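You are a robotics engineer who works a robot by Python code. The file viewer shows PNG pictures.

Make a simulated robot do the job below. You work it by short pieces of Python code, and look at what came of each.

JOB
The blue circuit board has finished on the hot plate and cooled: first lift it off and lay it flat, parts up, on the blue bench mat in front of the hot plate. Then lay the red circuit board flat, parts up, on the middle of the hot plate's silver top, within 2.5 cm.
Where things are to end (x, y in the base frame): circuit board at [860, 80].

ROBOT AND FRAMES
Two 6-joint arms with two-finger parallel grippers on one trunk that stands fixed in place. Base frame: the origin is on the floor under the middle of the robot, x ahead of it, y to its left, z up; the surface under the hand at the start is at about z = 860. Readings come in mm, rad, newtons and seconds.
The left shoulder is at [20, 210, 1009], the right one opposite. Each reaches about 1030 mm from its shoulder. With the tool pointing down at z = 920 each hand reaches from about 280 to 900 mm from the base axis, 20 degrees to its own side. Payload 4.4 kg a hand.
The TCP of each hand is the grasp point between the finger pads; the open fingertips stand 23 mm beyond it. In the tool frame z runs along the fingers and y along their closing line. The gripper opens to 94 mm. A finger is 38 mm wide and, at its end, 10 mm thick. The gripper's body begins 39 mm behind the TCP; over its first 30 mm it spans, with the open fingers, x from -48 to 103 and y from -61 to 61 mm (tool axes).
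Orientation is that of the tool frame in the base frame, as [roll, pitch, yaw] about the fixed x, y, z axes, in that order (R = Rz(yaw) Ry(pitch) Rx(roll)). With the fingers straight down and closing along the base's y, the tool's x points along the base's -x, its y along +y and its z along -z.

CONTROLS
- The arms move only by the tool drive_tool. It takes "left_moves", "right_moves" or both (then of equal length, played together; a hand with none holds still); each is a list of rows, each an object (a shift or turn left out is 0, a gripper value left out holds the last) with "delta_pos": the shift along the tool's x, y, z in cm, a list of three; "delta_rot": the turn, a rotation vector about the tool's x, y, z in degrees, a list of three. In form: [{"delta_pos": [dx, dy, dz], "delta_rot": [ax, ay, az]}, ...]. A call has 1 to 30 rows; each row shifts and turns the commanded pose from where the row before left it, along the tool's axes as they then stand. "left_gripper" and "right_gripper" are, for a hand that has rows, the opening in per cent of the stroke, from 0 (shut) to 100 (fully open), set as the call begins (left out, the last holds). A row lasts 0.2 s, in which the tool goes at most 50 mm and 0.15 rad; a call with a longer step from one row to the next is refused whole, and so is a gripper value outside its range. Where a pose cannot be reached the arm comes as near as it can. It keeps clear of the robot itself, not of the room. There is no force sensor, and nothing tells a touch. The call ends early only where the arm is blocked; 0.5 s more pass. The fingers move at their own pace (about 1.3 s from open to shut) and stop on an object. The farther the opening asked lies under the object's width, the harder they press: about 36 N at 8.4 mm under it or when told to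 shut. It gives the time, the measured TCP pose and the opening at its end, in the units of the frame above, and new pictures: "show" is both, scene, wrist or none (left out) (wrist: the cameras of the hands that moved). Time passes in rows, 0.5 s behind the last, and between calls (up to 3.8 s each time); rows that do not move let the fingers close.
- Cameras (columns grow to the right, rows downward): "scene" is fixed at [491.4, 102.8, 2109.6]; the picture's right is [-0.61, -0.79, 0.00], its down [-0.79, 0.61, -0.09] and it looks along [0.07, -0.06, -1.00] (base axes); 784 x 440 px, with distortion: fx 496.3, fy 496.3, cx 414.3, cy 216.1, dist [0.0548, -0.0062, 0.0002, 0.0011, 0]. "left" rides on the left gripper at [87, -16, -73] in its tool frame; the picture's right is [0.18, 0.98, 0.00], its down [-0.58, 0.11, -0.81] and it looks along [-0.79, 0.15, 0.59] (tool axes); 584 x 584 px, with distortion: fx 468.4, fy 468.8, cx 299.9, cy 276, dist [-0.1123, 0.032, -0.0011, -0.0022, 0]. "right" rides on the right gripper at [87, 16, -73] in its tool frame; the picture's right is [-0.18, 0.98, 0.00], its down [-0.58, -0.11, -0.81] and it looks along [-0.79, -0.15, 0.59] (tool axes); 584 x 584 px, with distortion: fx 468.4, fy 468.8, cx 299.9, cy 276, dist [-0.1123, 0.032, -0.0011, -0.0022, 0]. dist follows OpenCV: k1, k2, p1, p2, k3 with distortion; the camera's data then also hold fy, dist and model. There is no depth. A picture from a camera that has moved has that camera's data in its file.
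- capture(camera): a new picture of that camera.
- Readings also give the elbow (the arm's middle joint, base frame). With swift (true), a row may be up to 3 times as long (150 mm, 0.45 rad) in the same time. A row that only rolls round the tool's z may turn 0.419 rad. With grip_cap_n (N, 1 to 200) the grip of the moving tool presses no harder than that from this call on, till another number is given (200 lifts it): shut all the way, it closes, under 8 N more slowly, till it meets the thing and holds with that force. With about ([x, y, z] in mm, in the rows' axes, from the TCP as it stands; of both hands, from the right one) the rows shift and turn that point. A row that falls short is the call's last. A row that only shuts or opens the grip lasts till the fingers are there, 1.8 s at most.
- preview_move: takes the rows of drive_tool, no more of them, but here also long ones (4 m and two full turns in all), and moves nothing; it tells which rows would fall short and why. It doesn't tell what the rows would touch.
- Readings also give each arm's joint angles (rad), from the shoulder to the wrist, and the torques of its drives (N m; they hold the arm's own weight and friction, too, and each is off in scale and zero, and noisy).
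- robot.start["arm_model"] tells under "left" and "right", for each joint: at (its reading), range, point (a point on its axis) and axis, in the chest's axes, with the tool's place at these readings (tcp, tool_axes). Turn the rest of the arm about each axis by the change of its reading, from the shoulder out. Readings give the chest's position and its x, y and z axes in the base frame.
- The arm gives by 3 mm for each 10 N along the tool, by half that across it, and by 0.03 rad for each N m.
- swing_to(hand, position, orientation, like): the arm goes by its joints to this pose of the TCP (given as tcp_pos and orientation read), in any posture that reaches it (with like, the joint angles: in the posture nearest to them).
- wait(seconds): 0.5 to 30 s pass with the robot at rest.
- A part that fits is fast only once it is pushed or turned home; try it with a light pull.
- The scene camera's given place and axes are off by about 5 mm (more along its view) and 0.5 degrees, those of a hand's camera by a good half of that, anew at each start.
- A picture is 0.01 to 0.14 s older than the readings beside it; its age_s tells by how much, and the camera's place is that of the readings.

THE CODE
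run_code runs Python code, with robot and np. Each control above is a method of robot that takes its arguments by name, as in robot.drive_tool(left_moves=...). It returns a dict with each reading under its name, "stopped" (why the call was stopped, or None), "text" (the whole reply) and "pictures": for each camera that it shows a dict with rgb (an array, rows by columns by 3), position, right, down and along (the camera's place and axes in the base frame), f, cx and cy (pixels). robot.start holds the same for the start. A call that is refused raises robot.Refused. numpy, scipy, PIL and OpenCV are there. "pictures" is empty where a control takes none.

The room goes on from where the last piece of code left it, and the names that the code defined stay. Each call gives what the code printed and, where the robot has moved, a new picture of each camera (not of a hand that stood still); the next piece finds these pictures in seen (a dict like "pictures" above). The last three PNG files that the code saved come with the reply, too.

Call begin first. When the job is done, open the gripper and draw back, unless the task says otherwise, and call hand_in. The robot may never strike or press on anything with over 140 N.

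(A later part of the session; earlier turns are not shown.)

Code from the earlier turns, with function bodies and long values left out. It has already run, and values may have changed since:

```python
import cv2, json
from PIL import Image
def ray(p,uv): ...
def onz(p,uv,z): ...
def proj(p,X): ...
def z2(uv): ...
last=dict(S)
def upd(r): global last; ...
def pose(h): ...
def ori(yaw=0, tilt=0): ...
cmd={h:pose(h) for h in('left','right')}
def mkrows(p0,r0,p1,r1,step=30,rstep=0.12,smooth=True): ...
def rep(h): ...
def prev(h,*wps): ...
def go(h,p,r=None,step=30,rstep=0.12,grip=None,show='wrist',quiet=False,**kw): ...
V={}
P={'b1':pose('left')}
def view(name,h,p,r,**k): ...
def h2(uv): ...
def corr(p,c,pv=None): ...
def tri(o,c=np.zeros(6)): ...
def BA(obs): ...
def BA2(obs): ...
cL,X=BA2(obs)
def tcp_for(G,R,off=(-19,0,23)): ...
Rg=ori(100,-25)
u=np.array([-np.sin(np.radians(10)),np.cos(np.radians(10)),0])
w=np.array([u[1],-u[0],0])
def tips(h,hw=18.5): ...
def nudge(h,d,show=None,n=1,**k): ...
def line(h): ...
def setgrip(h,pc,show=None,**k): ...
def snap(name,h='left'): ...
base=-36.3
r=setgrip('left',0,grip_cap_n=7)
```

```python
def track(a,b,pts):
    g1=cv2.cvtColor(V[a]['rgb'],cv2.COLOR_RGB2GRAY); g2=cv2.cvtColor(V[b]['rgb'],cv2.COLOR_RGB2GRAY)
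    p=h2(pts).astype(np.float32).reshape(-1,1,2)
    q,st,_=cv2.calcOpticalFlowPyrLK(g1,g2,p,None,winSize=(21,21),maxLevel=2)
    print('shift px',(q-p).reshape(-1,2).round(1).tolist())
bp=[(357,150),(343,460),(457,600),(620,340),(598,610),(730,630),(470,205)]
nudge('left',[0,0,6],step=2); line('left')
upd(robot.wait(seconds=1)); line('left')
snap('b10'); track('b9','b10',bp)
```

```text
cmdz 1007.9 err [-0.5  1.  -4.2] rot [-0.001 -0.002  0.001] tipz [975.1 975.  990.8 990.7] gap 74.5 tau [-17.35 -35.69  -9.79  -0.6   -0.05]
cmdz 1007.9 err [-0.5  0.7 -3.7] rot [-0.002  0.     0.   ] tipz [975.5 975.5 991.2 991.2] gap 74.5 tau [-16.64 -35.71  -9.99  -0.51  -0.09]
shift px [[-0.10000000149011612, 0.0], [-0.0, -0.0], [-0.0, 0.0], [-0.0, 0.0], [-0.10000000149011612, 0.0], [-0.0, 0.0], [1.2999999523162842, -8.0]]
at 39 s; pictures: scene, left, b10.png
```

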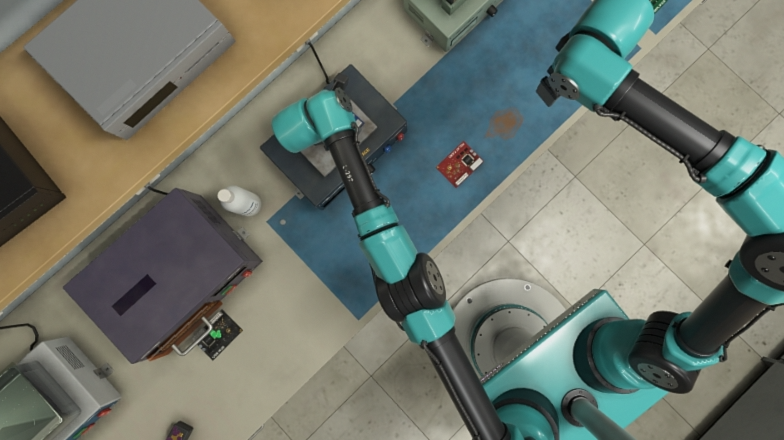

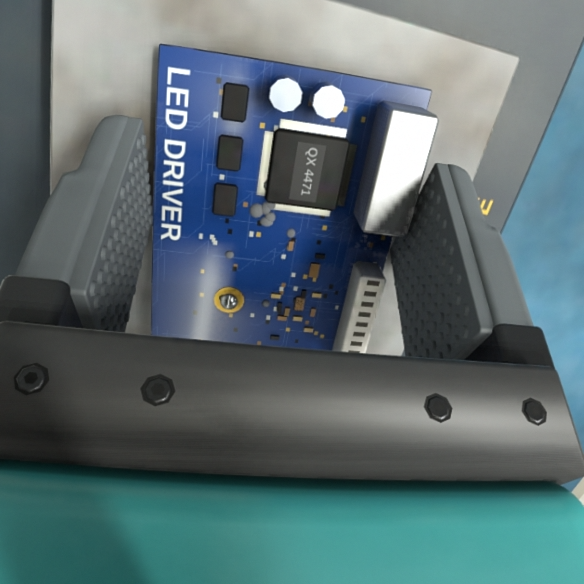

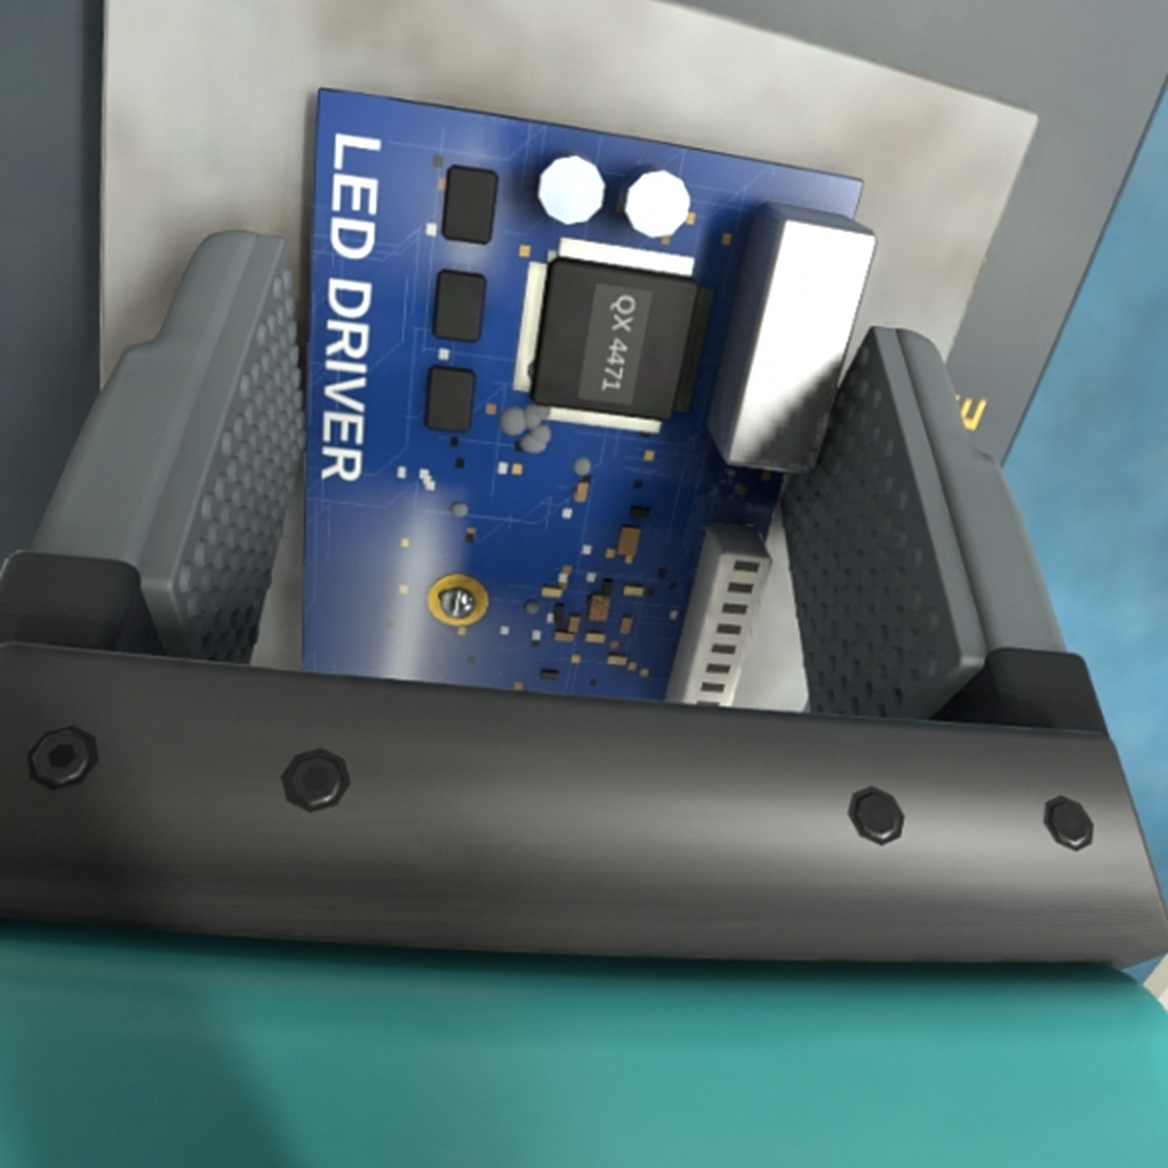

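```python
bp=bp[:-1]
nudge('left',[0,0,3],step=3)
nudge('left',u*35-w*10,step=20); line('left')
upd(robot.wait(seconds=8)); line('left')
snap('b11'); track('b9','b11',bp)
```

```text
cmdz 1010.9 err [-0.1  1.7 -3.3] rot [-0.002  0.     0.   ] tipz [978.9 978.9 994.6 994.6] gap 74.5 tau [-16.64 -34.65 -10.44  -0.62  -0.04]
cmdz 1010.9 err [-0.1  1.5 -3.4] rot [-0.002  0.     0.   ] tipz [978.8 978.8 994.5 994.5] gap 74.5 tau [-17.   -34.59  -9.57  -0.56  -0.06]
shift px [[-0.10000000149011612, -0.0], [-0.0, -0.0], [-10.399999618530273, -9.600000381469727], [-0.0, -0.0], [-0.10000000149011612, -0.0], [-0.0, 0.0]]
at 48 s; pictures: scene, left, b11.png
```

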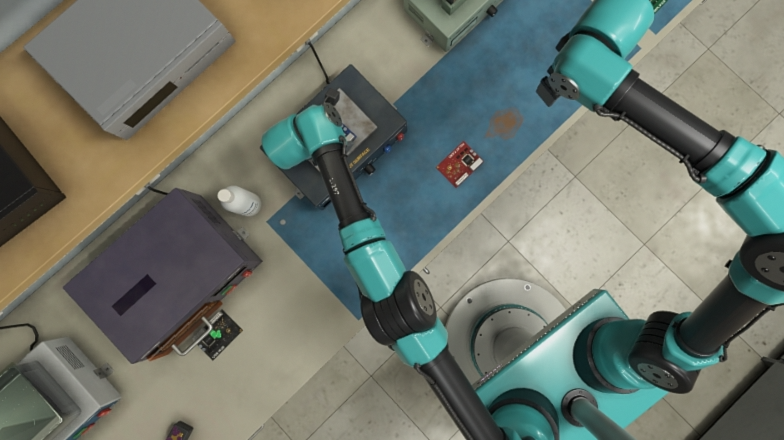

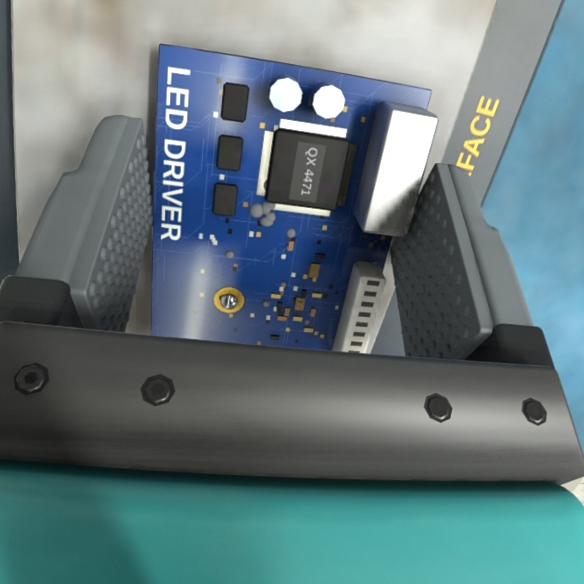

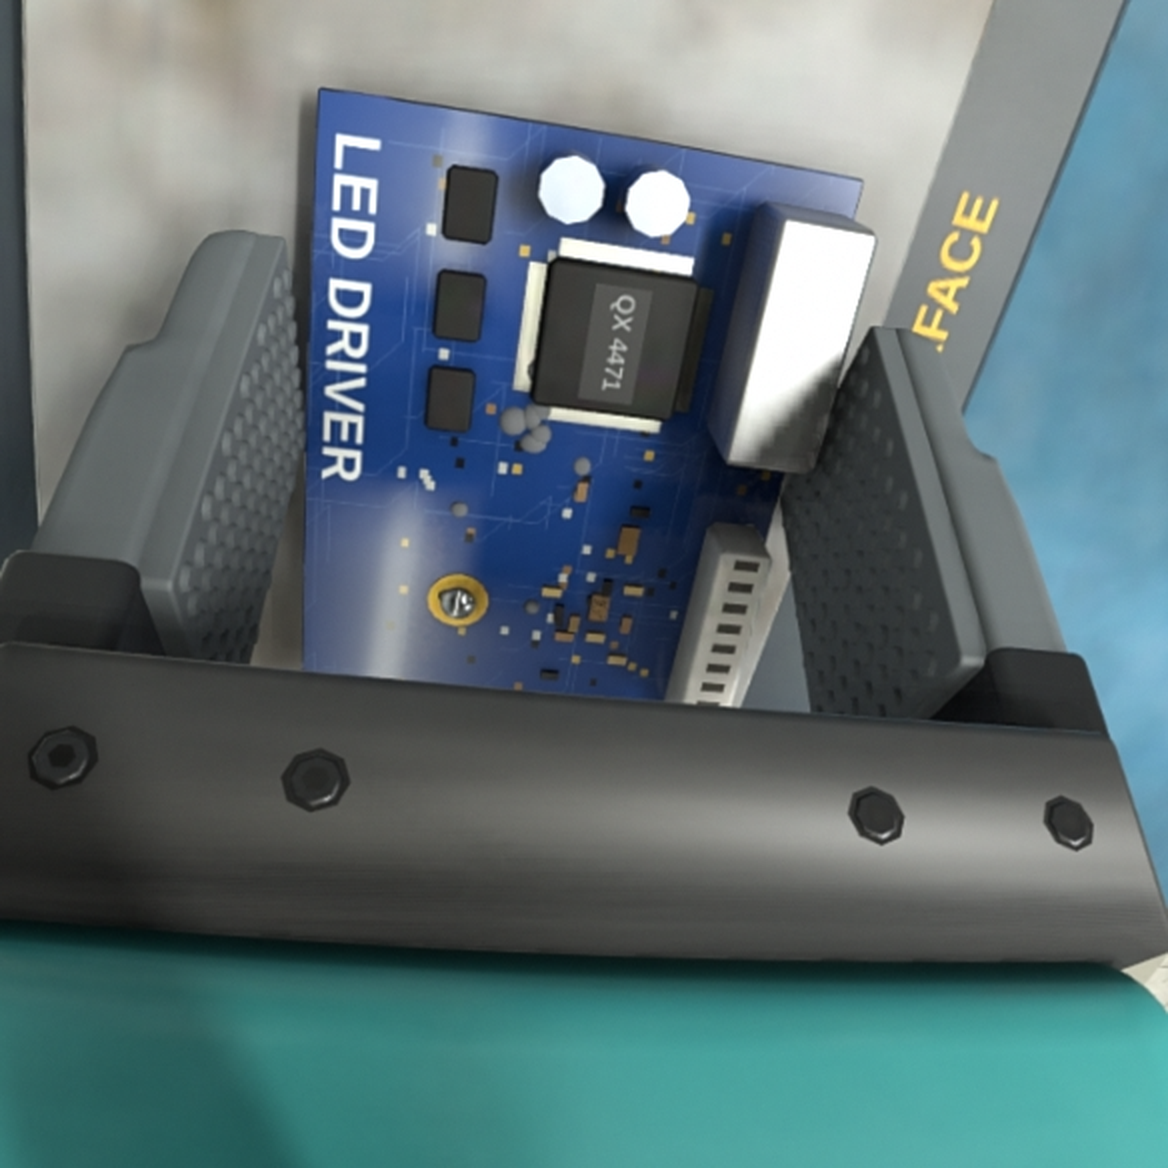

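```python
Gb=np.array([620,70,0.])
prev('left',(cmd['left'][0]+[0,0,15],Rg),(tcp_for(Gb+[0,0,997],Rg),Rg),(tcp_for(Gb+[0,0,855],Rg),Rg))
nudge('left',[0,0,15],step=8)
go('left',tcp_for(Gb+[0,0,997],Rg),Rg,step=15,show=None); line('left')
view('b12','left',tcp_for(Gb+[0,0,888],Rg),Rg,step=12); line('left'); track('b9','b12',bp)
```

```text
every row is in reach
left t 52.8 pos [622.0, 63.1, 1022.3] ori [3.141, -0.438, -1.396] gap 74.5 stopped None
   q [-0.332, 0.604, 0.0, 1.705, 0.079, 0.737, 2.009] tau [-12.11, -23.6, -1.05, -8.75, -0.45, -0.02, 0.02] elbow [303.9, 241.4, 1381.0]
cmdz 1025.9 err [ 0.7  0.5 -3.6] rot [-0.002  0.     0.   ] tipz [ 993.6  993.6 1009.3 1009.3] gap 74.5 tau [-12.11 -23.6   -8.75  -0.45  -0.02]
left t 55.2 pos [619.7, 63.1, 914.5] ori [3.141, -0.438, -1.396] gap 74.5 stopped None
   q [-0.271, 0.74, 0.0, 1.773, 0.115, 0.538, 1.906] tau [-12.72, -26.32, -0.48, -7.57, -0.38, -0.15, 0.07] elbow [353.0, 230.9, 1338.8]
cmdz 916.9 err [-1.6  0.5 -2.4] rot [-0.002  0.     0.   ] tipz [885.8 885.8 901.5 901.5] gap 74.5 tau [-12.72 -26.32  -7.57  -0.38  -0.15]
shift px [[-77.19999694824219, -59.20000076293945], [-0.0, -0.10000000149011612], [-121.9000015258789, -120.0], [0.0, -0.10000000149011612], [-0.4000000059604645, -0.0], [-0.10000000149011612, 0.20000000298023224]]
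at 55 s; pictures: scene, left, b12.png
```

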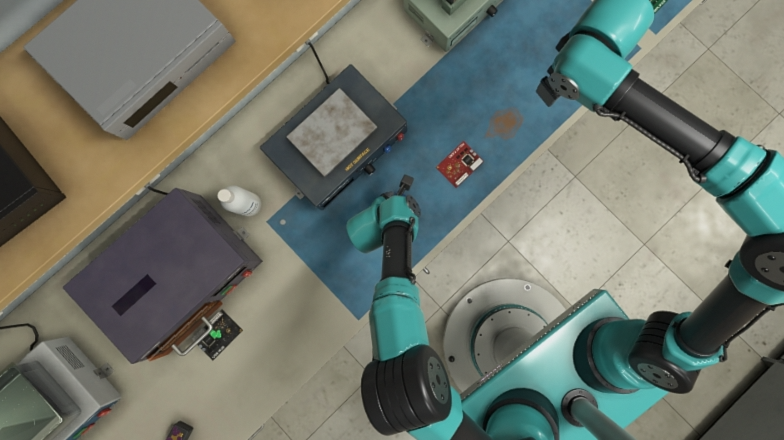

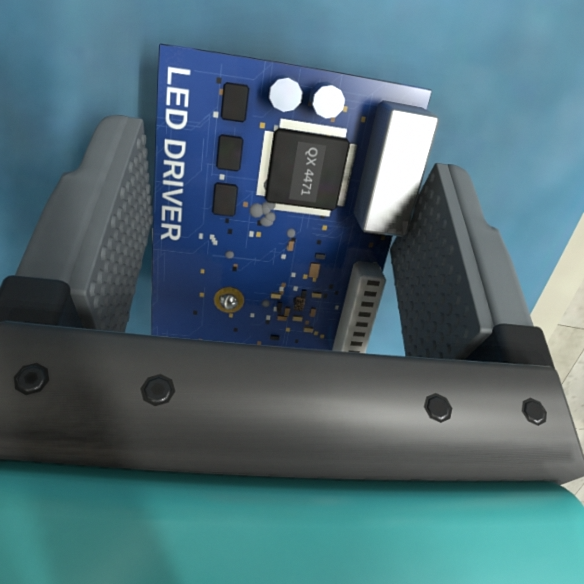

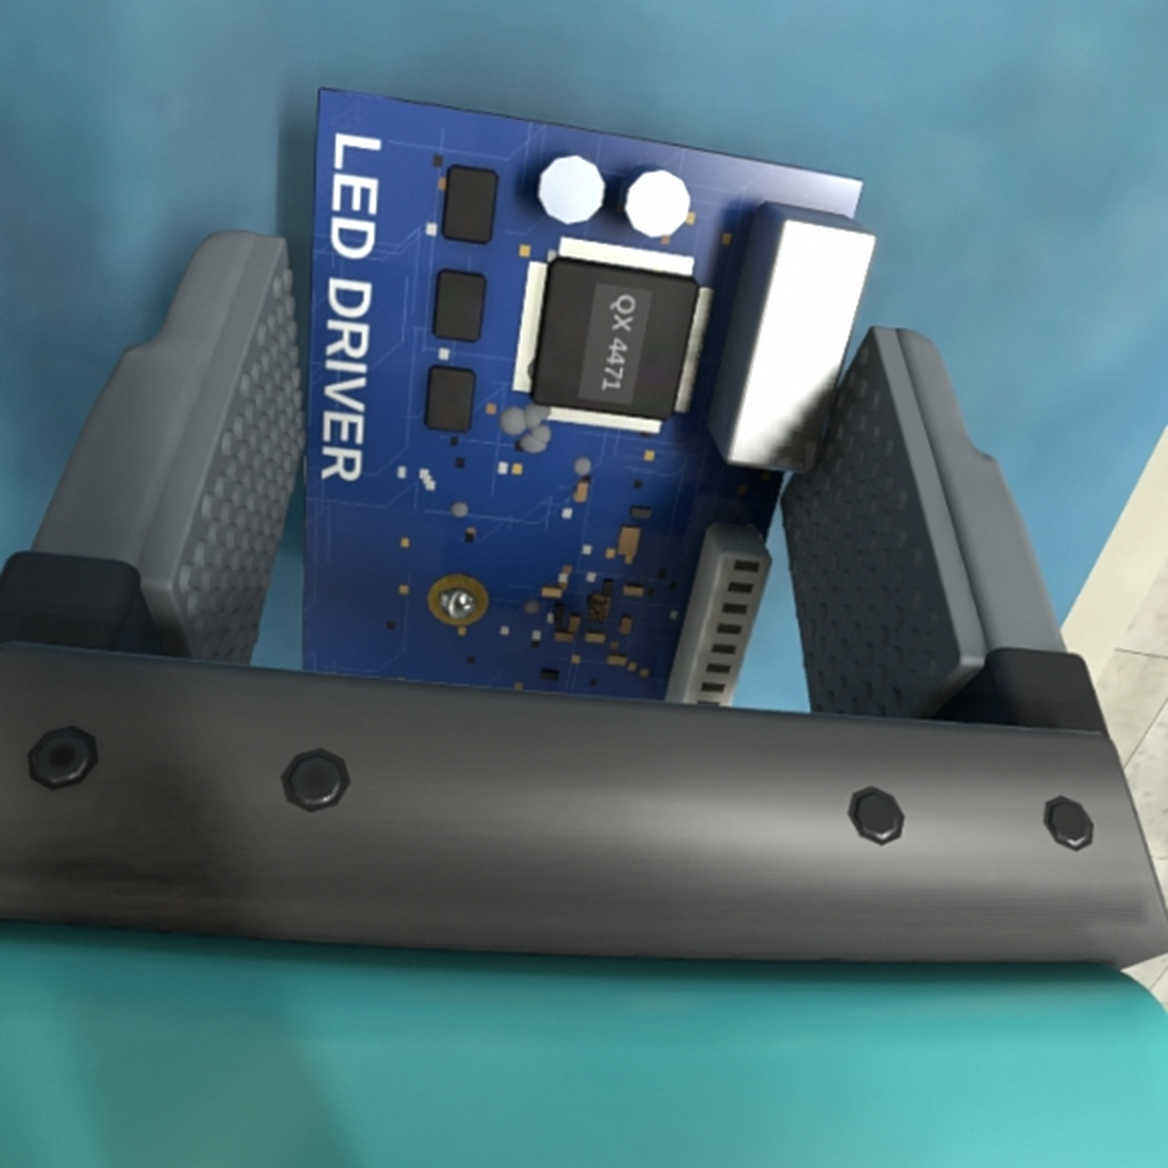

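```python
def tsum(h):
    t=last[h+'_joint torques']; return t[1]+t[3]+0.5*t[0]
def touchdown(h,n=25,dz=1.0,thr=2.5):
    hist=[tsum(h)]
    for i in range(n):
        nudge(h,[0,0,-dz]); line(h)
        b=np.median(hist[:6]); s=tsum(h); hist.append(s)
        if len(hist)>2 and s-b>thr: print('contact',s-b); return True
    return False
nudge('left',[0,0,-14],step=5); line('left')
touchdown('left',n=18)
snap('b13')
```

```text
cmdz 902.9 err [-1.9  2.2 -3.6] rot [-0.002  0.     0.   ] tipz [870.6 870.6 886.3 886.3] gap 74.5 tau [-11.71 -26.09  -7.59  -0.34  -0.12]
cmdz 901.9 err [-1.5  2.9 -1.9] rot [-0.002  0.     0.   ] tipz [871.3 871.3 887.  887. ] gap 74.5 tau [-12.53 -25.99  -7.62  -0.33  -0.06]
cmdz 900.9 err [-0.8  1.  -3.6] rot [-0.002  0.     0.   ] tipz [868.6 868.6 884.3 884.3] gap 74.5 tau [-12.54 -25.85  -7.25  -0.38  -0.07]
cmdz 899.9 err [-1.9  1.3 -4.8] rot [-0.002  0.     0.   ] tipz [866.4 866.4 882.1 882.1] gap 74.5 tau [-12.3  -26.46  -7.75  -0.24  -0.1 ]
cmdz 898.9 err [-2.   1.3 -3.8] rot [-0.002  0.     0.   ] tipz [866.4 866.4 882.1 882.1] gap 74.5 tau [-12.49 -26.28  -7.18  -0.43  -0.05]
cmdz 897.9 err [-0.9  2.3 -3.3] rot [-0.002  0.     0.   ] tipz [865.9 865.9 881.6 881.6] gap 74.5 tau [-12.98 -25.84  -7.1   -0.43  -0.06]
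cmdz 896.9 err [-1.   2.3 -2.4] rot [-0.002  0.     0.   ] tipz [865.8 865.8 881.5 881.5] gap 74.5 tau [-12.58 -25.95  -6.81  -0.38  -0.13]
cmdz 895.9 err [-1.3  2.4 -2.5] rot [-0.002  0.     0.   ] tipz [864.7 864.7 880.4 880.4] gap 74.5 tau [-12.4  -26.64  -7.97  -0.37  -0.12]
cmdz 894.9 err [ 0.1  1.7 -2.8] rot [-0.002  0.     0.   ] tipz [863.4 863.4 879.1 879.1] gap 74.5 tau [-12.73 -26.05  -7.32  -0.3   -0.13]
cmdz 893.9 err [ 0.4  2.6 -2.5] rot [-0.002  0.     0.   ] tipz [862.7 862.7 878.4 878.4] gap 74.5 tau [-13.2  -26.72  -6.95  -0.45   0.02]
cmdz 892.9 err [-1.4  1.  -3.2] rot [-0.002  0.     0.   ] tipz [861.  861.  876.7 876.7] gap 74.5 tau [-12.2  -26.5   -6.95  -0.46  -0.06]
cmdz 891.9 err [-0.8  1.7 -2.5] rot [-0.002  0.     0.   ] tipz [860.7 860.7 876.4 876.4] gap 74.5 tau [-12.96 -26.01  -7.03  -0.33  -0.08]
cmdz 890.9 err [-0.8  1.7 -1.5] rot [-0.002  0.     0.   ] tipz [860.7 860.7 876.4 876.4] gap 74.5 tau [-11.08 -24.54  -6.73  -0.35   0.  ]
contact 2.809999999999995
at 62 s; pictures: scene, left, b13.png
```

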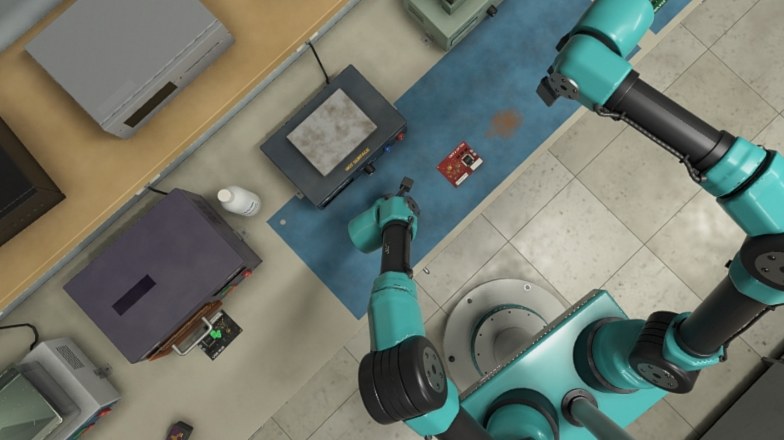

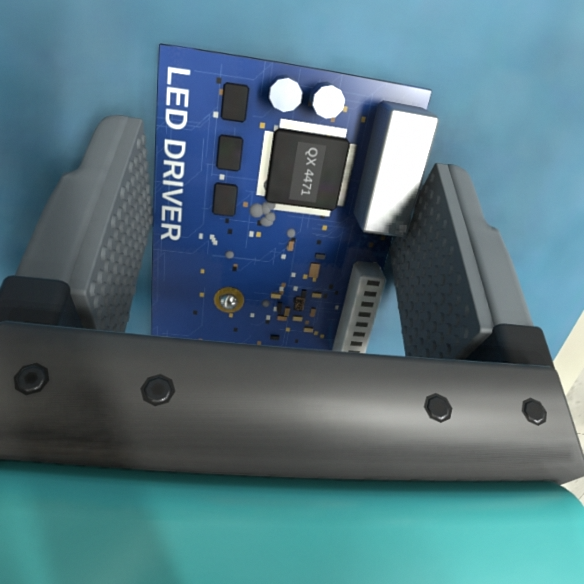

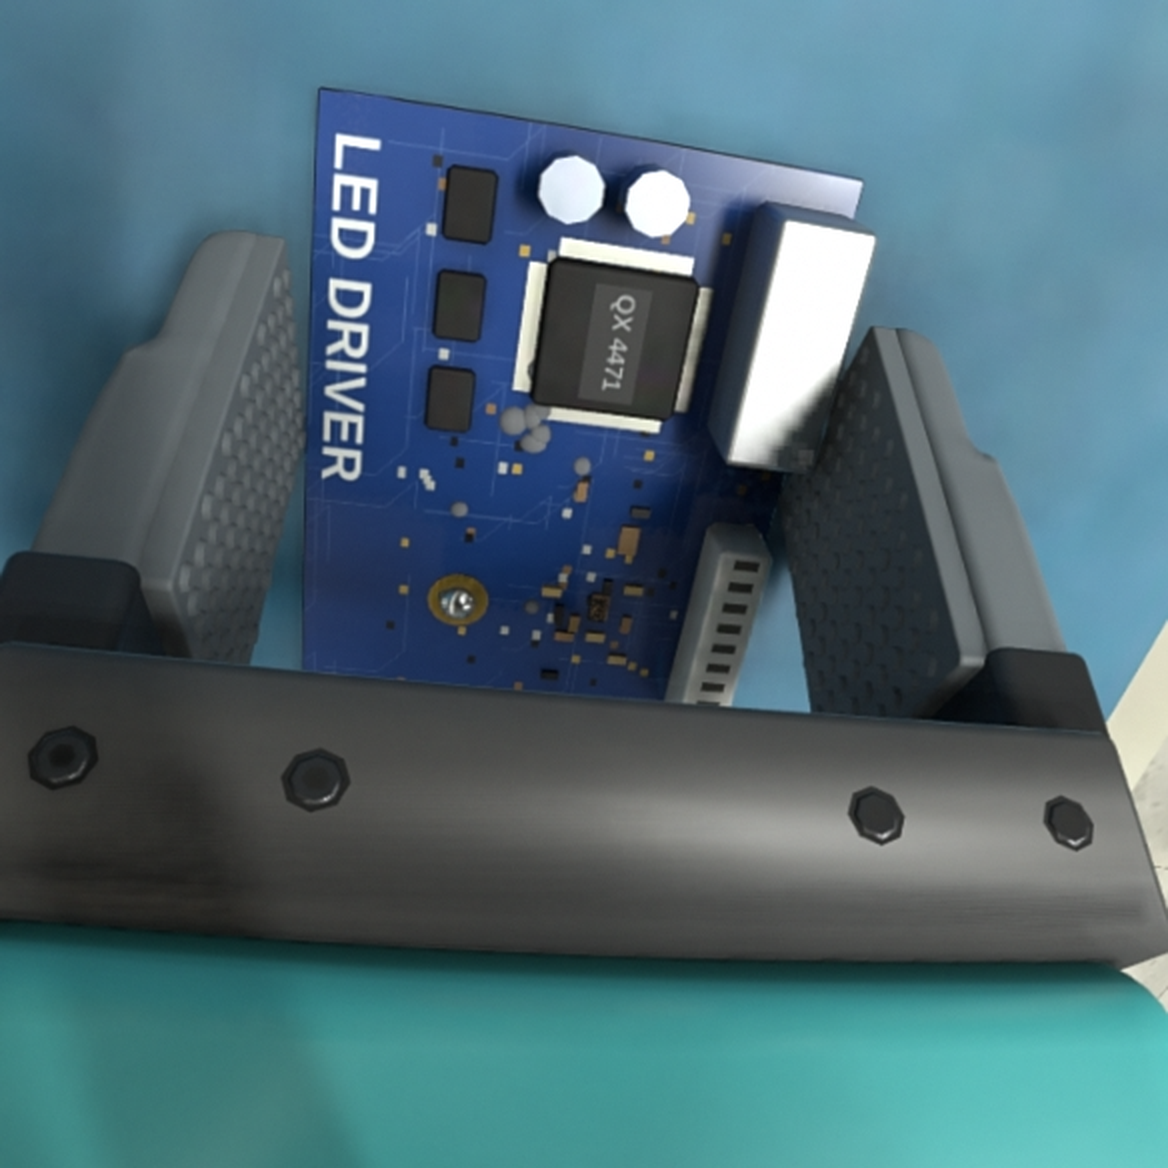

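```python
setgrip('left',95); line('left')
nudge('left',[0,0,8],step=4); line('left')
view('b14','left',cmd['left'][0]+[0,0,60],Rg,step=15)
Rr=ori(97,-25)
prev('left',(tcp_for([625,-133,930],Rr),Rr),(tcp_for([625,-133,858],Rr),Rr))
view('r1','left',tcp_for([625,-133,915],Rr),Rr,step=25,grip=100)
```

```text
cmdz 890.9 err [-0.5  2.  -1.5] rot [-0.002  0.     0.   ] tipz [860.7 860.7 876.4 876.4] gap 89.1 tau [-12.36 -24.48  -6.14  -0.27   0.24]
cmdz 898.9 err [-2.2  2.  -3. ] rot [-0.002  0.     0.   ] tipz [867.2 867.2 882.9 882.9] gap 89.5 tau [-12.07 -25.56  -7.68  -0.35  -0.01]
left t 64.9 pos [619.6, 64.4, 956.0] ori [3.141, -0.438, -1.396] gap 89.5 stopped None
   q [-0.293, 0.682, 0.0, 1.756, 0.098, 0.611, 1.948] tau [-11.46, -23.82, -0.88, -8.5, -0.44, -0.1, 0.08] elbow [333.7, 234.9, 1358.1]
every row is in reach
left t 67.4 pos [623.1, -138.2, 939.9] ori [-3.14, -0.433, -1.451] gap 94.1 stopped None
   q [-0.56, 0.909, 0.0, 1.541, 0.072, 0.606, 2.183] tau [-12.62, -29.01, -0.42, -9.01, -0.56, -0.26, 0.15] elbow [355.2, 98.8, 1320.8]
at 67 s; pictures: scene, left, b14.png, r1.png
```

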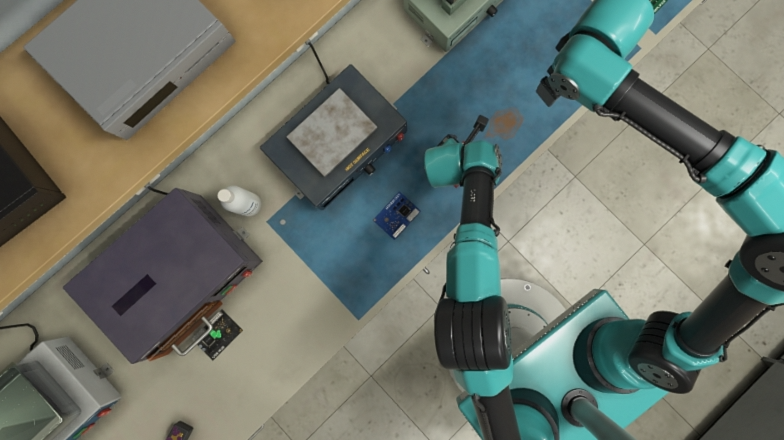

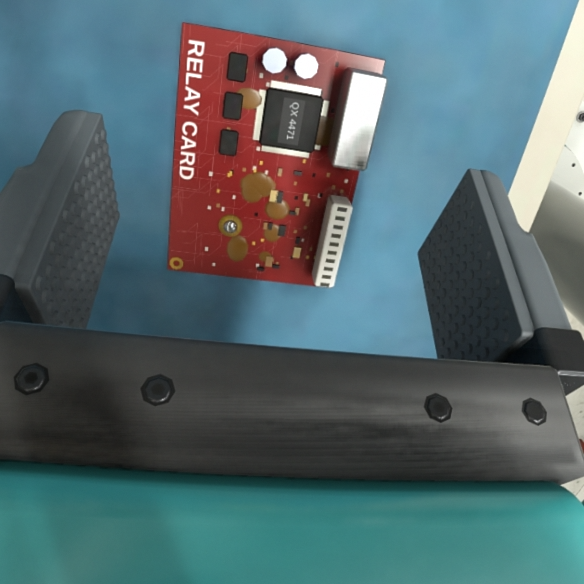

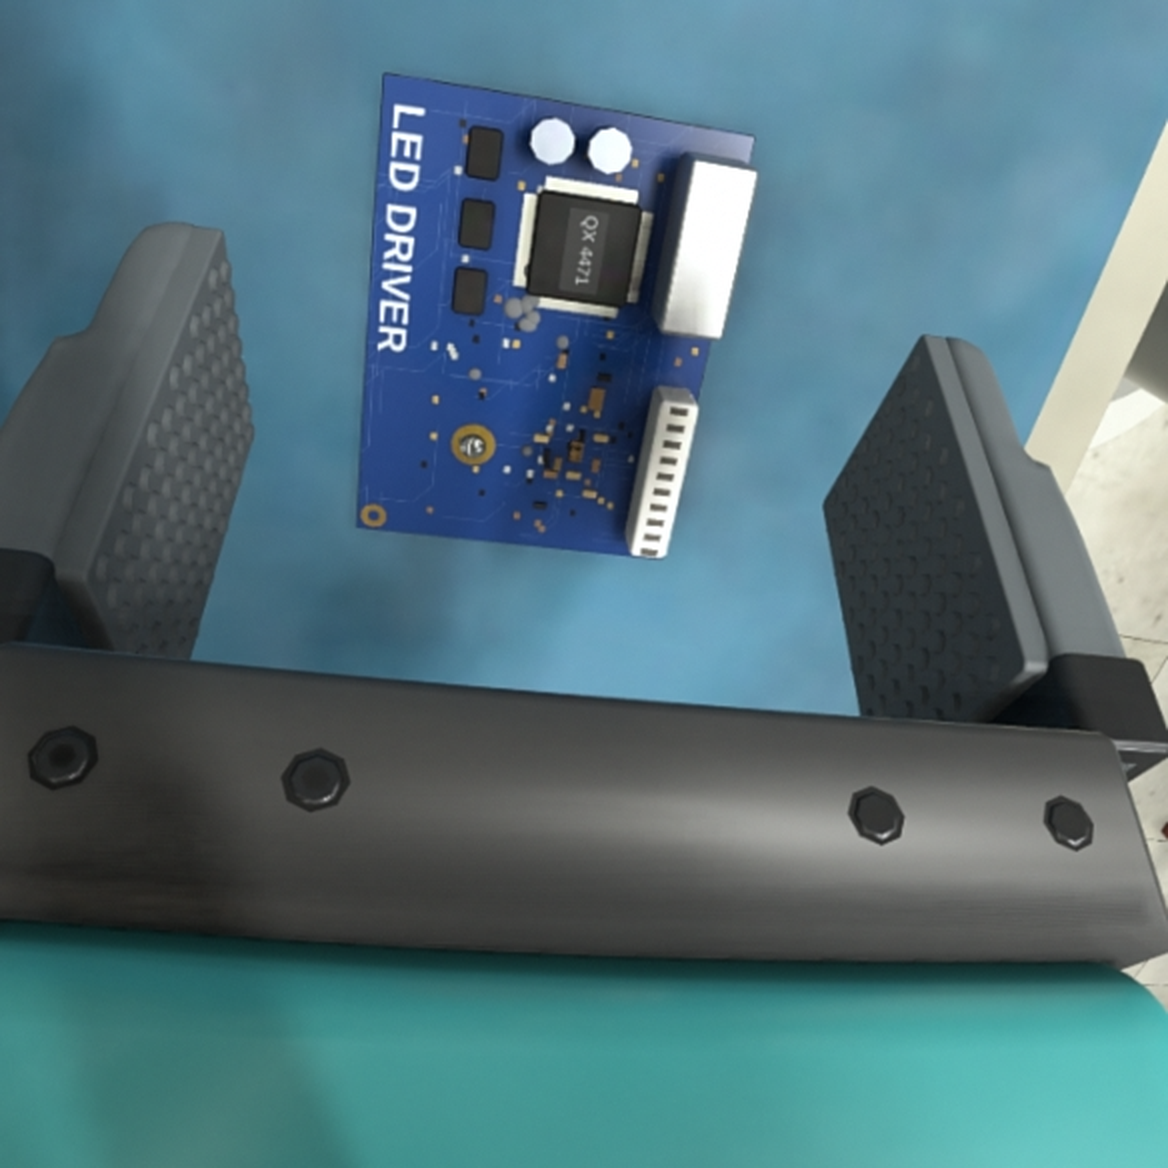

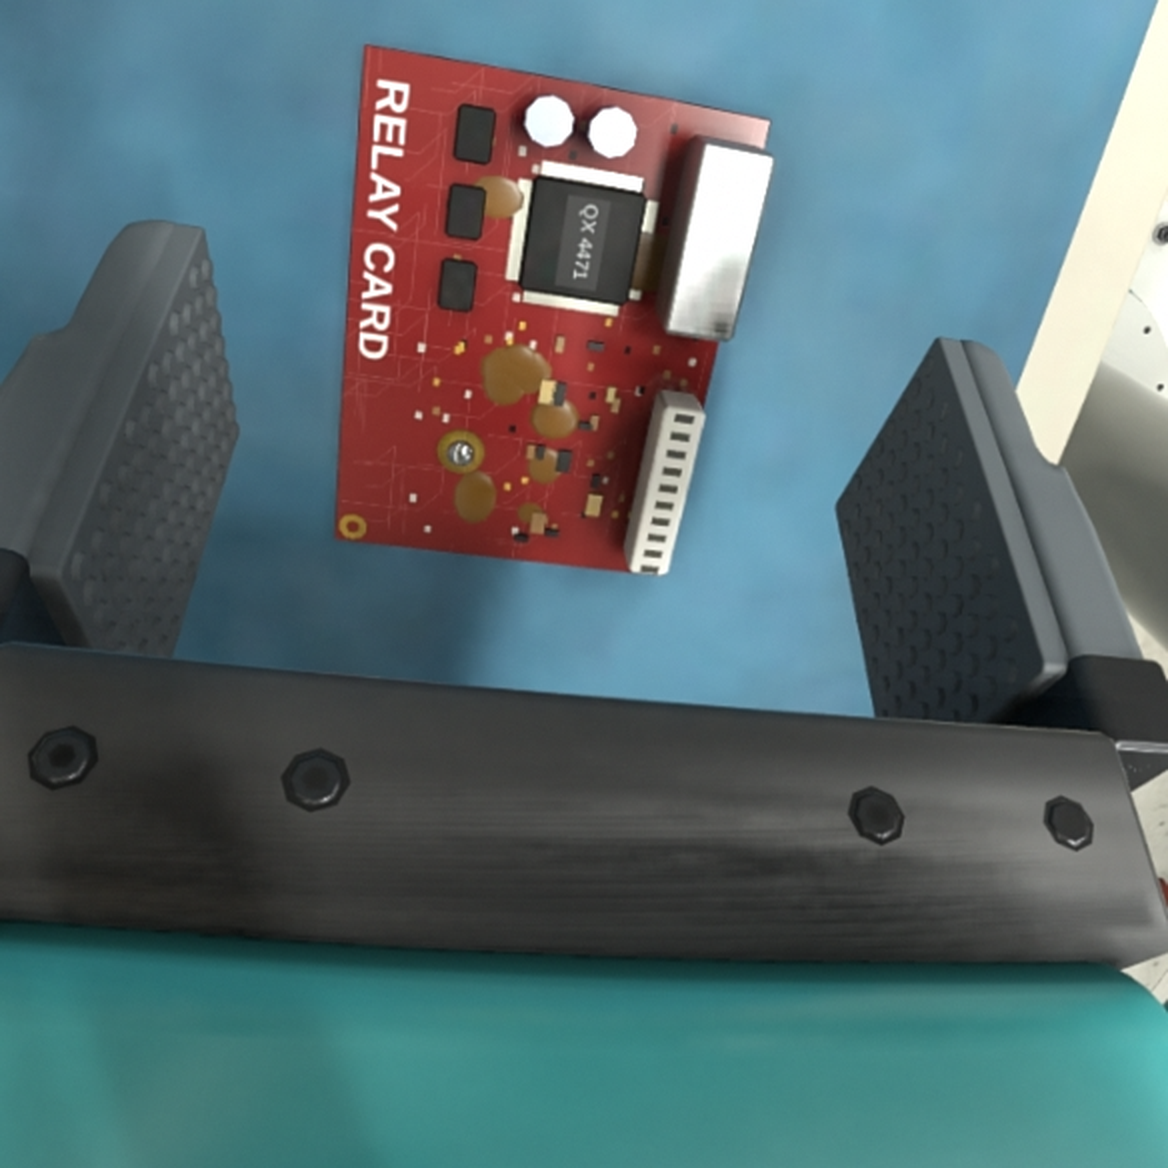

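```python
def board(v,A,C,D,z):
    Q=onz(corr(V[v],cL),h2([A,C,D]),z)
    a,c,d=Q; ctr=(a+c)/2
    y1=np.degrees(np.arctan2(*(c-d)[1::-1]))-90; y2=np.degrees(np.arctan2(*(d-a)[1::-1]))
    print(v,'centre',ctr.round(1),'size',np.linalg.norm(c-d).round(1),np.linalg.norm(d-a).round(1),'yaw',round(y1,1),round(y2,1))
    return ctr,(y1*1.3+y2)/2.3
board('b14',(754,135),(357,527),(385,73),862)
cr,yr=board('r1',(770,119),(335,539),(366,45),862)
board('b6',(818,158),(320,634),(342,79),973)
print(tips('left'))
```

```text
b14 centre [621.1  70.4 862. ] size 98.3 73.2 yaw 10.1 10.4
r1 centre [ 627.8 -134.3  862. ] size 98.9 73.6 yaw 6.2 6.5
b6 centre [855.5  59.6 973. ] size 99.2 74.1 yaw 9.9 10.3
[[ 668.992 -125.451  911.328]
 [ 575.574 -136.759  911.192]
 [ 673.006 -158.795  926.853]
 [ 579.588 -170.104  926.717]]
at 67 s; pictures: none, as the robot has not moved
```

```python
Rr=ori(96.2,-25)
go('left',tcp_for([627.3,-135,895],Rr),Rr,step=10,show=None); line('left')
view('r2','left',tcp_for([627.3,-135,874],Rr),Rr,step=6); line('left'); print(tips('left')[:2].mean(0))
```

```text
left t 68.4 pos [626.3, -140.3, 920.4] ori [3.141, -0.434, -1.459] gap 94.1 stopped None
   q [-0.552, 0.941, 0.0, 1.536, 0.08, 0.585, 2.159] tau [-12.7, -29.52, -0.94, -8.85, -0.49, -0.1, 0.05] elbow [361.8, 96.1, 1309.0]
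cmdz 923.9 err [-1.8  2.2 -3.5] rot [0.002 0.001 0.003] tipz [891.7 891.8 907.3 907.3] gap 94.1 tau [-12.7  -29.52  -8.85  -0.49  -0.1 ]
left t 69.7 pos [627.2, -140.1, 900.5] ori [-3.14, -0.436, -1.467] gap 94.1 stopped None
   q [-0.541, 0.969, 0.0, 1.538, 0.091, 0.557, 2.131] tau [-12.79, -29.22, -0.43, -8.32, -0.49, -0.19, 0.1] elbow [369.7, 92.7, 1297.5]
cmdz 902.9 err [-0.9  2.4 -2.4] rot [ 0.001 -0.001 -0.004] tipz [871.9 871.8 887.5 887.4] gap 94.1 tau [-12.79 -29.22  -8.32  -0.49  -0.19]
[ 626.505 -133.078  871.839]
at 70 s; pictures: scene, left, r2.png
```

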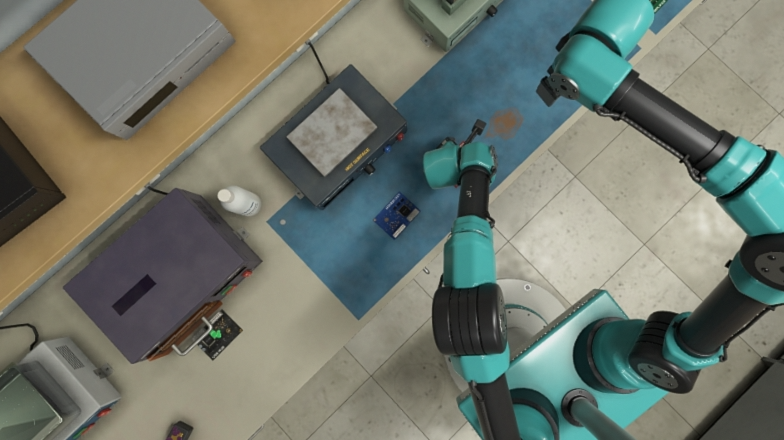

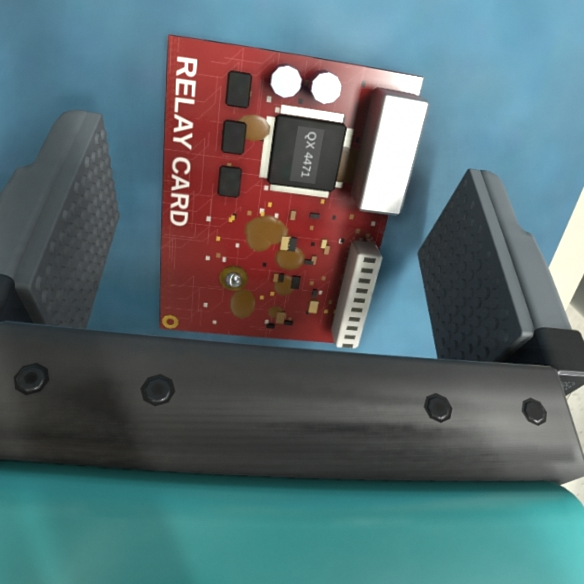

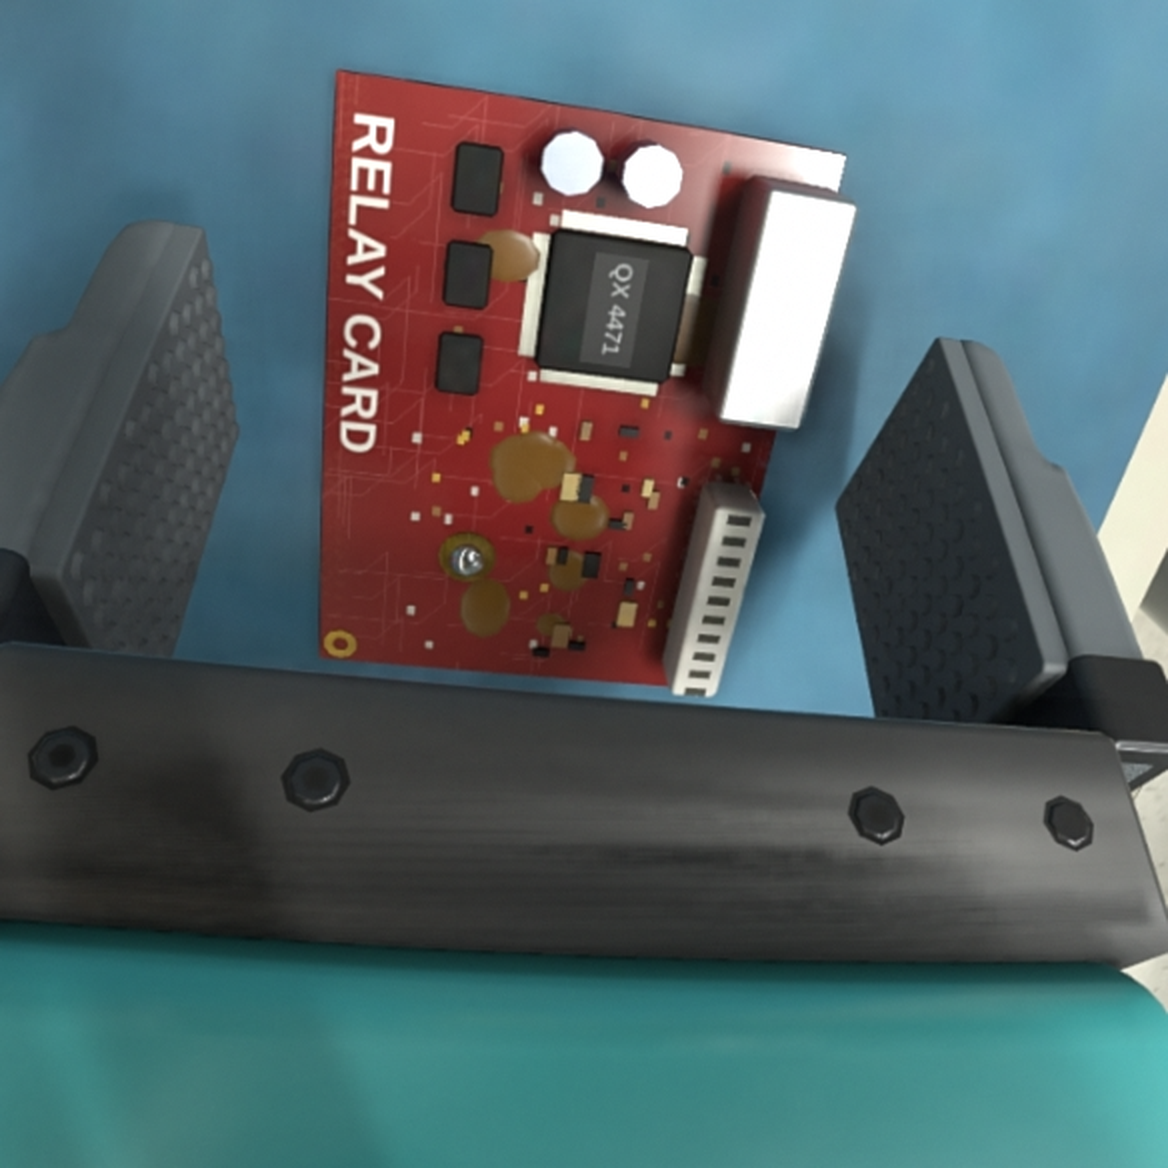

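```python
nudge('left',[-0.3,-2,-4],grip=90); line('left')
touchdown('left',n=12,thr=3.2)
snap('r3')
```

```text
cmdz 898.9 err [-1.6  3.2 -3.8] rot [ 0.001 -0.001 -0.004] tipz [866.5 866.4 882.1 882. ] gap 84.7 tau [-13.01 -30.04  -8.08  -0.48  -0.19]
cmdz 897.9 err [-1.9  2.4 -3.3] rot [ 0.001 -0.001 -0.004] tipz [866.  865.9 881.6 881.5] gap 84.7 tau [-12.75 -29.7   -7.92  -0.49  -0.2 ]
cmdz 896.9 err [-1.9  2.4 -2.3] rot [ 0.001 -0.001 -0.004] tipz [866.  865.9 881.6 881.5] gap 84.7 tau [-12.94 -28.9   -7.54  -0.54  -0.17]
cmdz 895.9 err [-1.2  3.4 -2.2] rot [ 0.001 -0.001 -0.004] tipz [865.1 865.  880.7 880.6] gap 84.7 tau [-12.77 -29.53  -8.38  -0.47  -0.19]
cmdz 894.9 err [-1.3  1.5 -2.4] rot [ 0.001 -0.001 -0.004] tipz [863.9 863.8 879.5 879.4] gap 84.7 tau [-12.27 -29.75  -8.04  -0.4   -0.18]
cmdz 893.9 err [-1.   1.  -2.2] rot [ 0.     0.001 -0.005] tipz [863.  863.1 878.6 878.7] gap 84.7 tau [-12.51 -29.82  -8.16  -0.57  -0.07]
cmdz 892.9 err [-0.2  2.1 -2.6] rot [ 0.001 -0.001 -0.004] tipz [861.7 861.6 877.3 877.2] gap 84.7 tau [-12.96 -29.    -8.44  -0.43  -0.11]
cmdz 891.9 err [-0.4  1.9 -2.7] rot [ 0.001 -0.001 -0.004] tipz [860.6 860.5 876.2 876.1] gap 84.7 tau [-11.97 -28.66  -8.17  -0.38  -0.07]
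cmdz 890.9 err [-0.8  2.2 -1.7] rot [ 0.    -0.001 -0.003] tipz [860.6 860.5 876.2 876.1] gap 84.8 tau [-12.01 -28.23  -6.73  -0.38   0.17]
cmdz 889.9 err [-0.7  2.2 -0.7] rot [ 0.001 -0.    -0.003] tipz [860.6 860.5 876.2 876.1] gap 85.0 tau [-11.51 -26.91  -6.42  -0.65  -0.04]
contact 5.030000000000001
at 75 s; pictures: scene, left, r3.png
```

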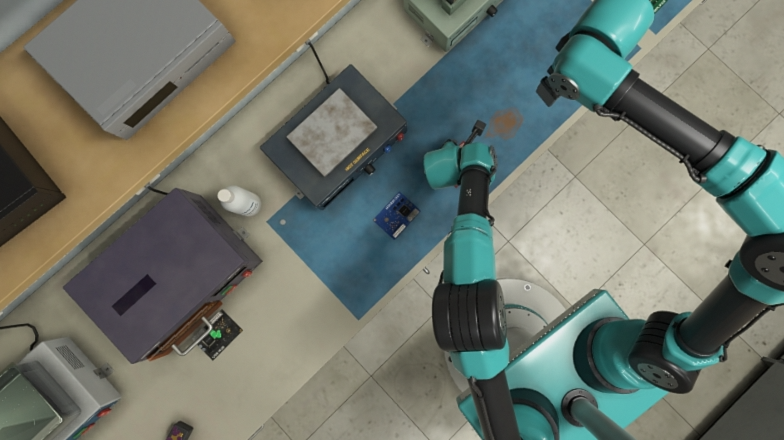

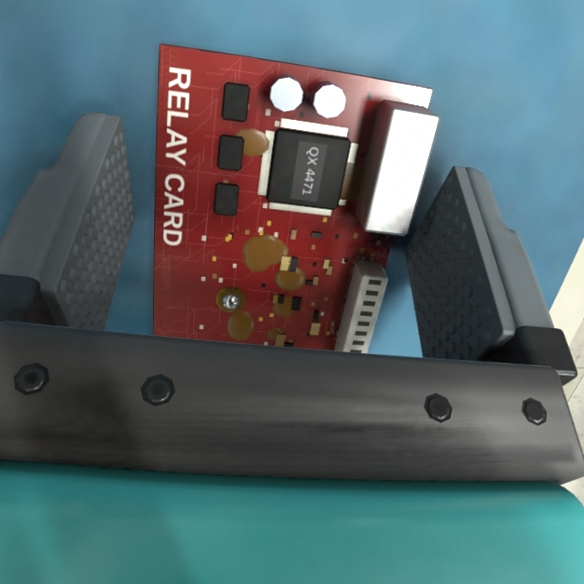

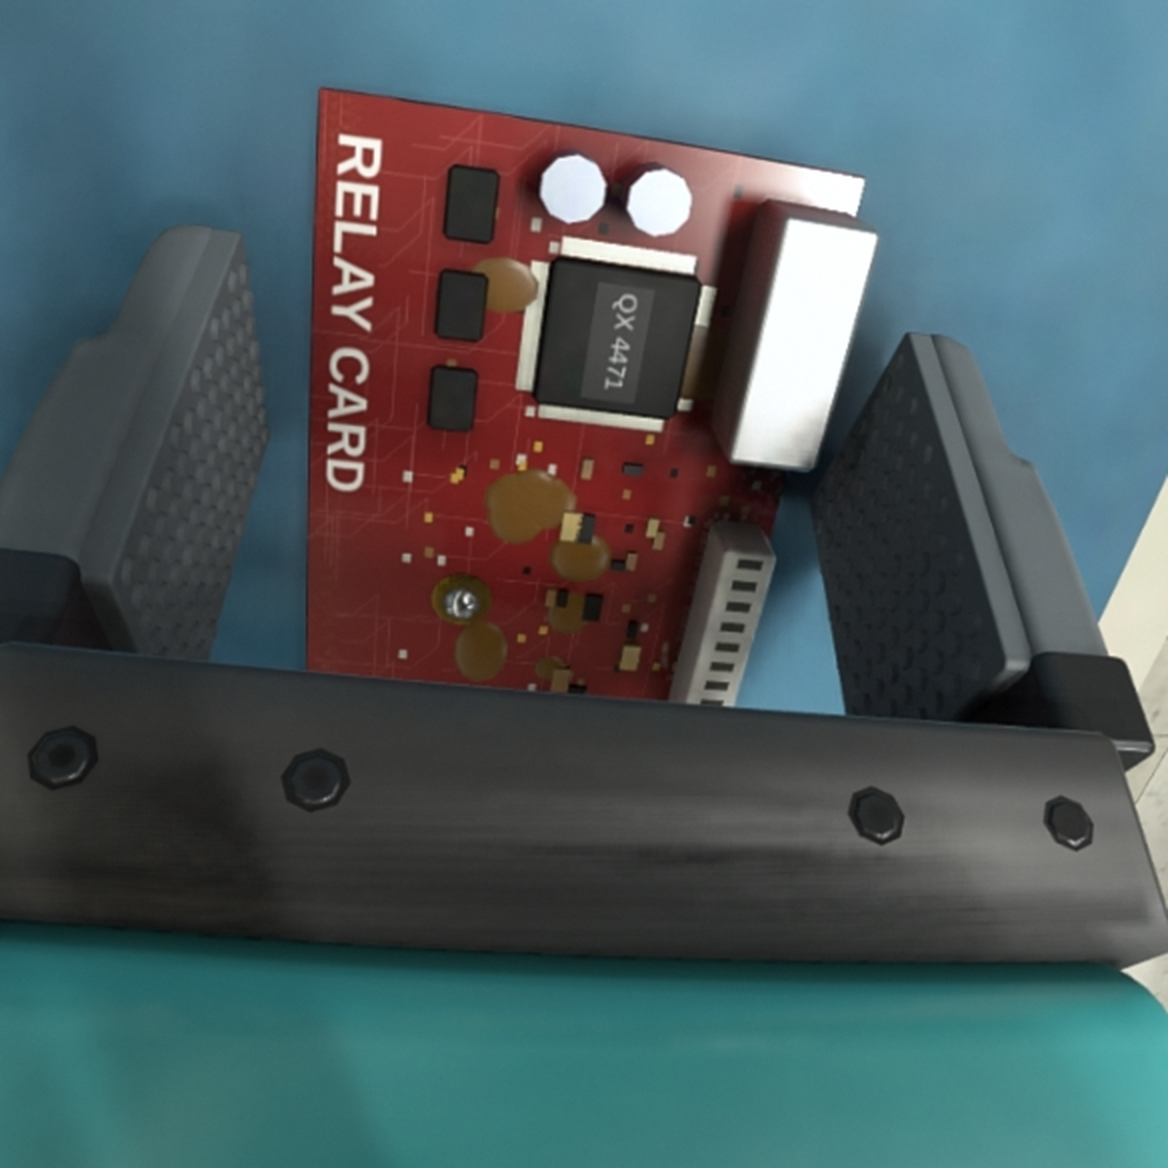

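```python
def match(a,b,pts,hs=12,sr=10):
    g1=cv2.cvtColor(V[a]['rgb'],cv2.COLOR_RGB2GRAY); g2=cv2.cvtColor(V[b]['rgb'],cv2.COLOR_RGB2GRAY); out=[]
    for x,y in np.round(h2(pts)).astype(int):
        m=cv2.matchTemplate(g2[y-hs-sr:y+hs+sr+1,x-hs-sr:x+hs+sr+1],g1[y-hs:y+hs+1,x-hs:x+hs+1],cv2.TM_CCOEFF_NORMED)
        _,s,_,l=cv2.minMaxLoc(m); out.append((l[0]-sr,l[1]-sr,round(s,2)))
    print('shift',out)
rp=[(358,150),(345,475),(620,340),(733,630),(572,188)]
setgrip('left',0,grip_cap_n=7); line('left')
upd(robot.wait(seconds=1)); line('left')
snap('r4')
if 73<last['left_finger_gap']<76:
    nudge('left',[0,0,9],step=2); line('left')
    upd(robot.wait(seconds=2)); line('left')
    snap('r5'); match('r4','r5',rp)
```

```text
cmdz 889.9 err [-0.8  2.3 -0.7] rot [ 0.001 -0.    -0.003] tipz [860.6 860.5 876.2 876.1] gap 74.2 tau [-13.05 -26.27  -6.36  -0.31   0.06]
cmdz 889.9 err [-0.9  2.2 -0.8] rot [ 0.002 -0.    -0.003] tipz [860.5 860.4 876.  876. ] gap 74.2 tau [-13.28 -25.61  -6.31  -0.32  -0.02]
cmdz 898.9 err [-2.2 -0.  -3. ] rot [ 0.001 -0.    -0.003] tipz [867.3 867.2 882.9 882.8] gap 74.2 tau [-13.33 -29.81  -8.73  -0.59  -0.12]
cmdz 898.9 err [-2.1 -0.  -3.1] rot [ 0.001 -0.    -0.003] tipz [867.2 867.1 882.8 882.7] gap 74.2 tau [-12.55 -29.35  -8.24  -0.48  -0.04]
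shift [(0, 0, 1.0), (0, 0, 1.0), (0, 0, 1.0), (0, 0, 0.99), (0, 0, 0.97)]
at 80 s; pictures: scene, left, r4.png, r5.png
```

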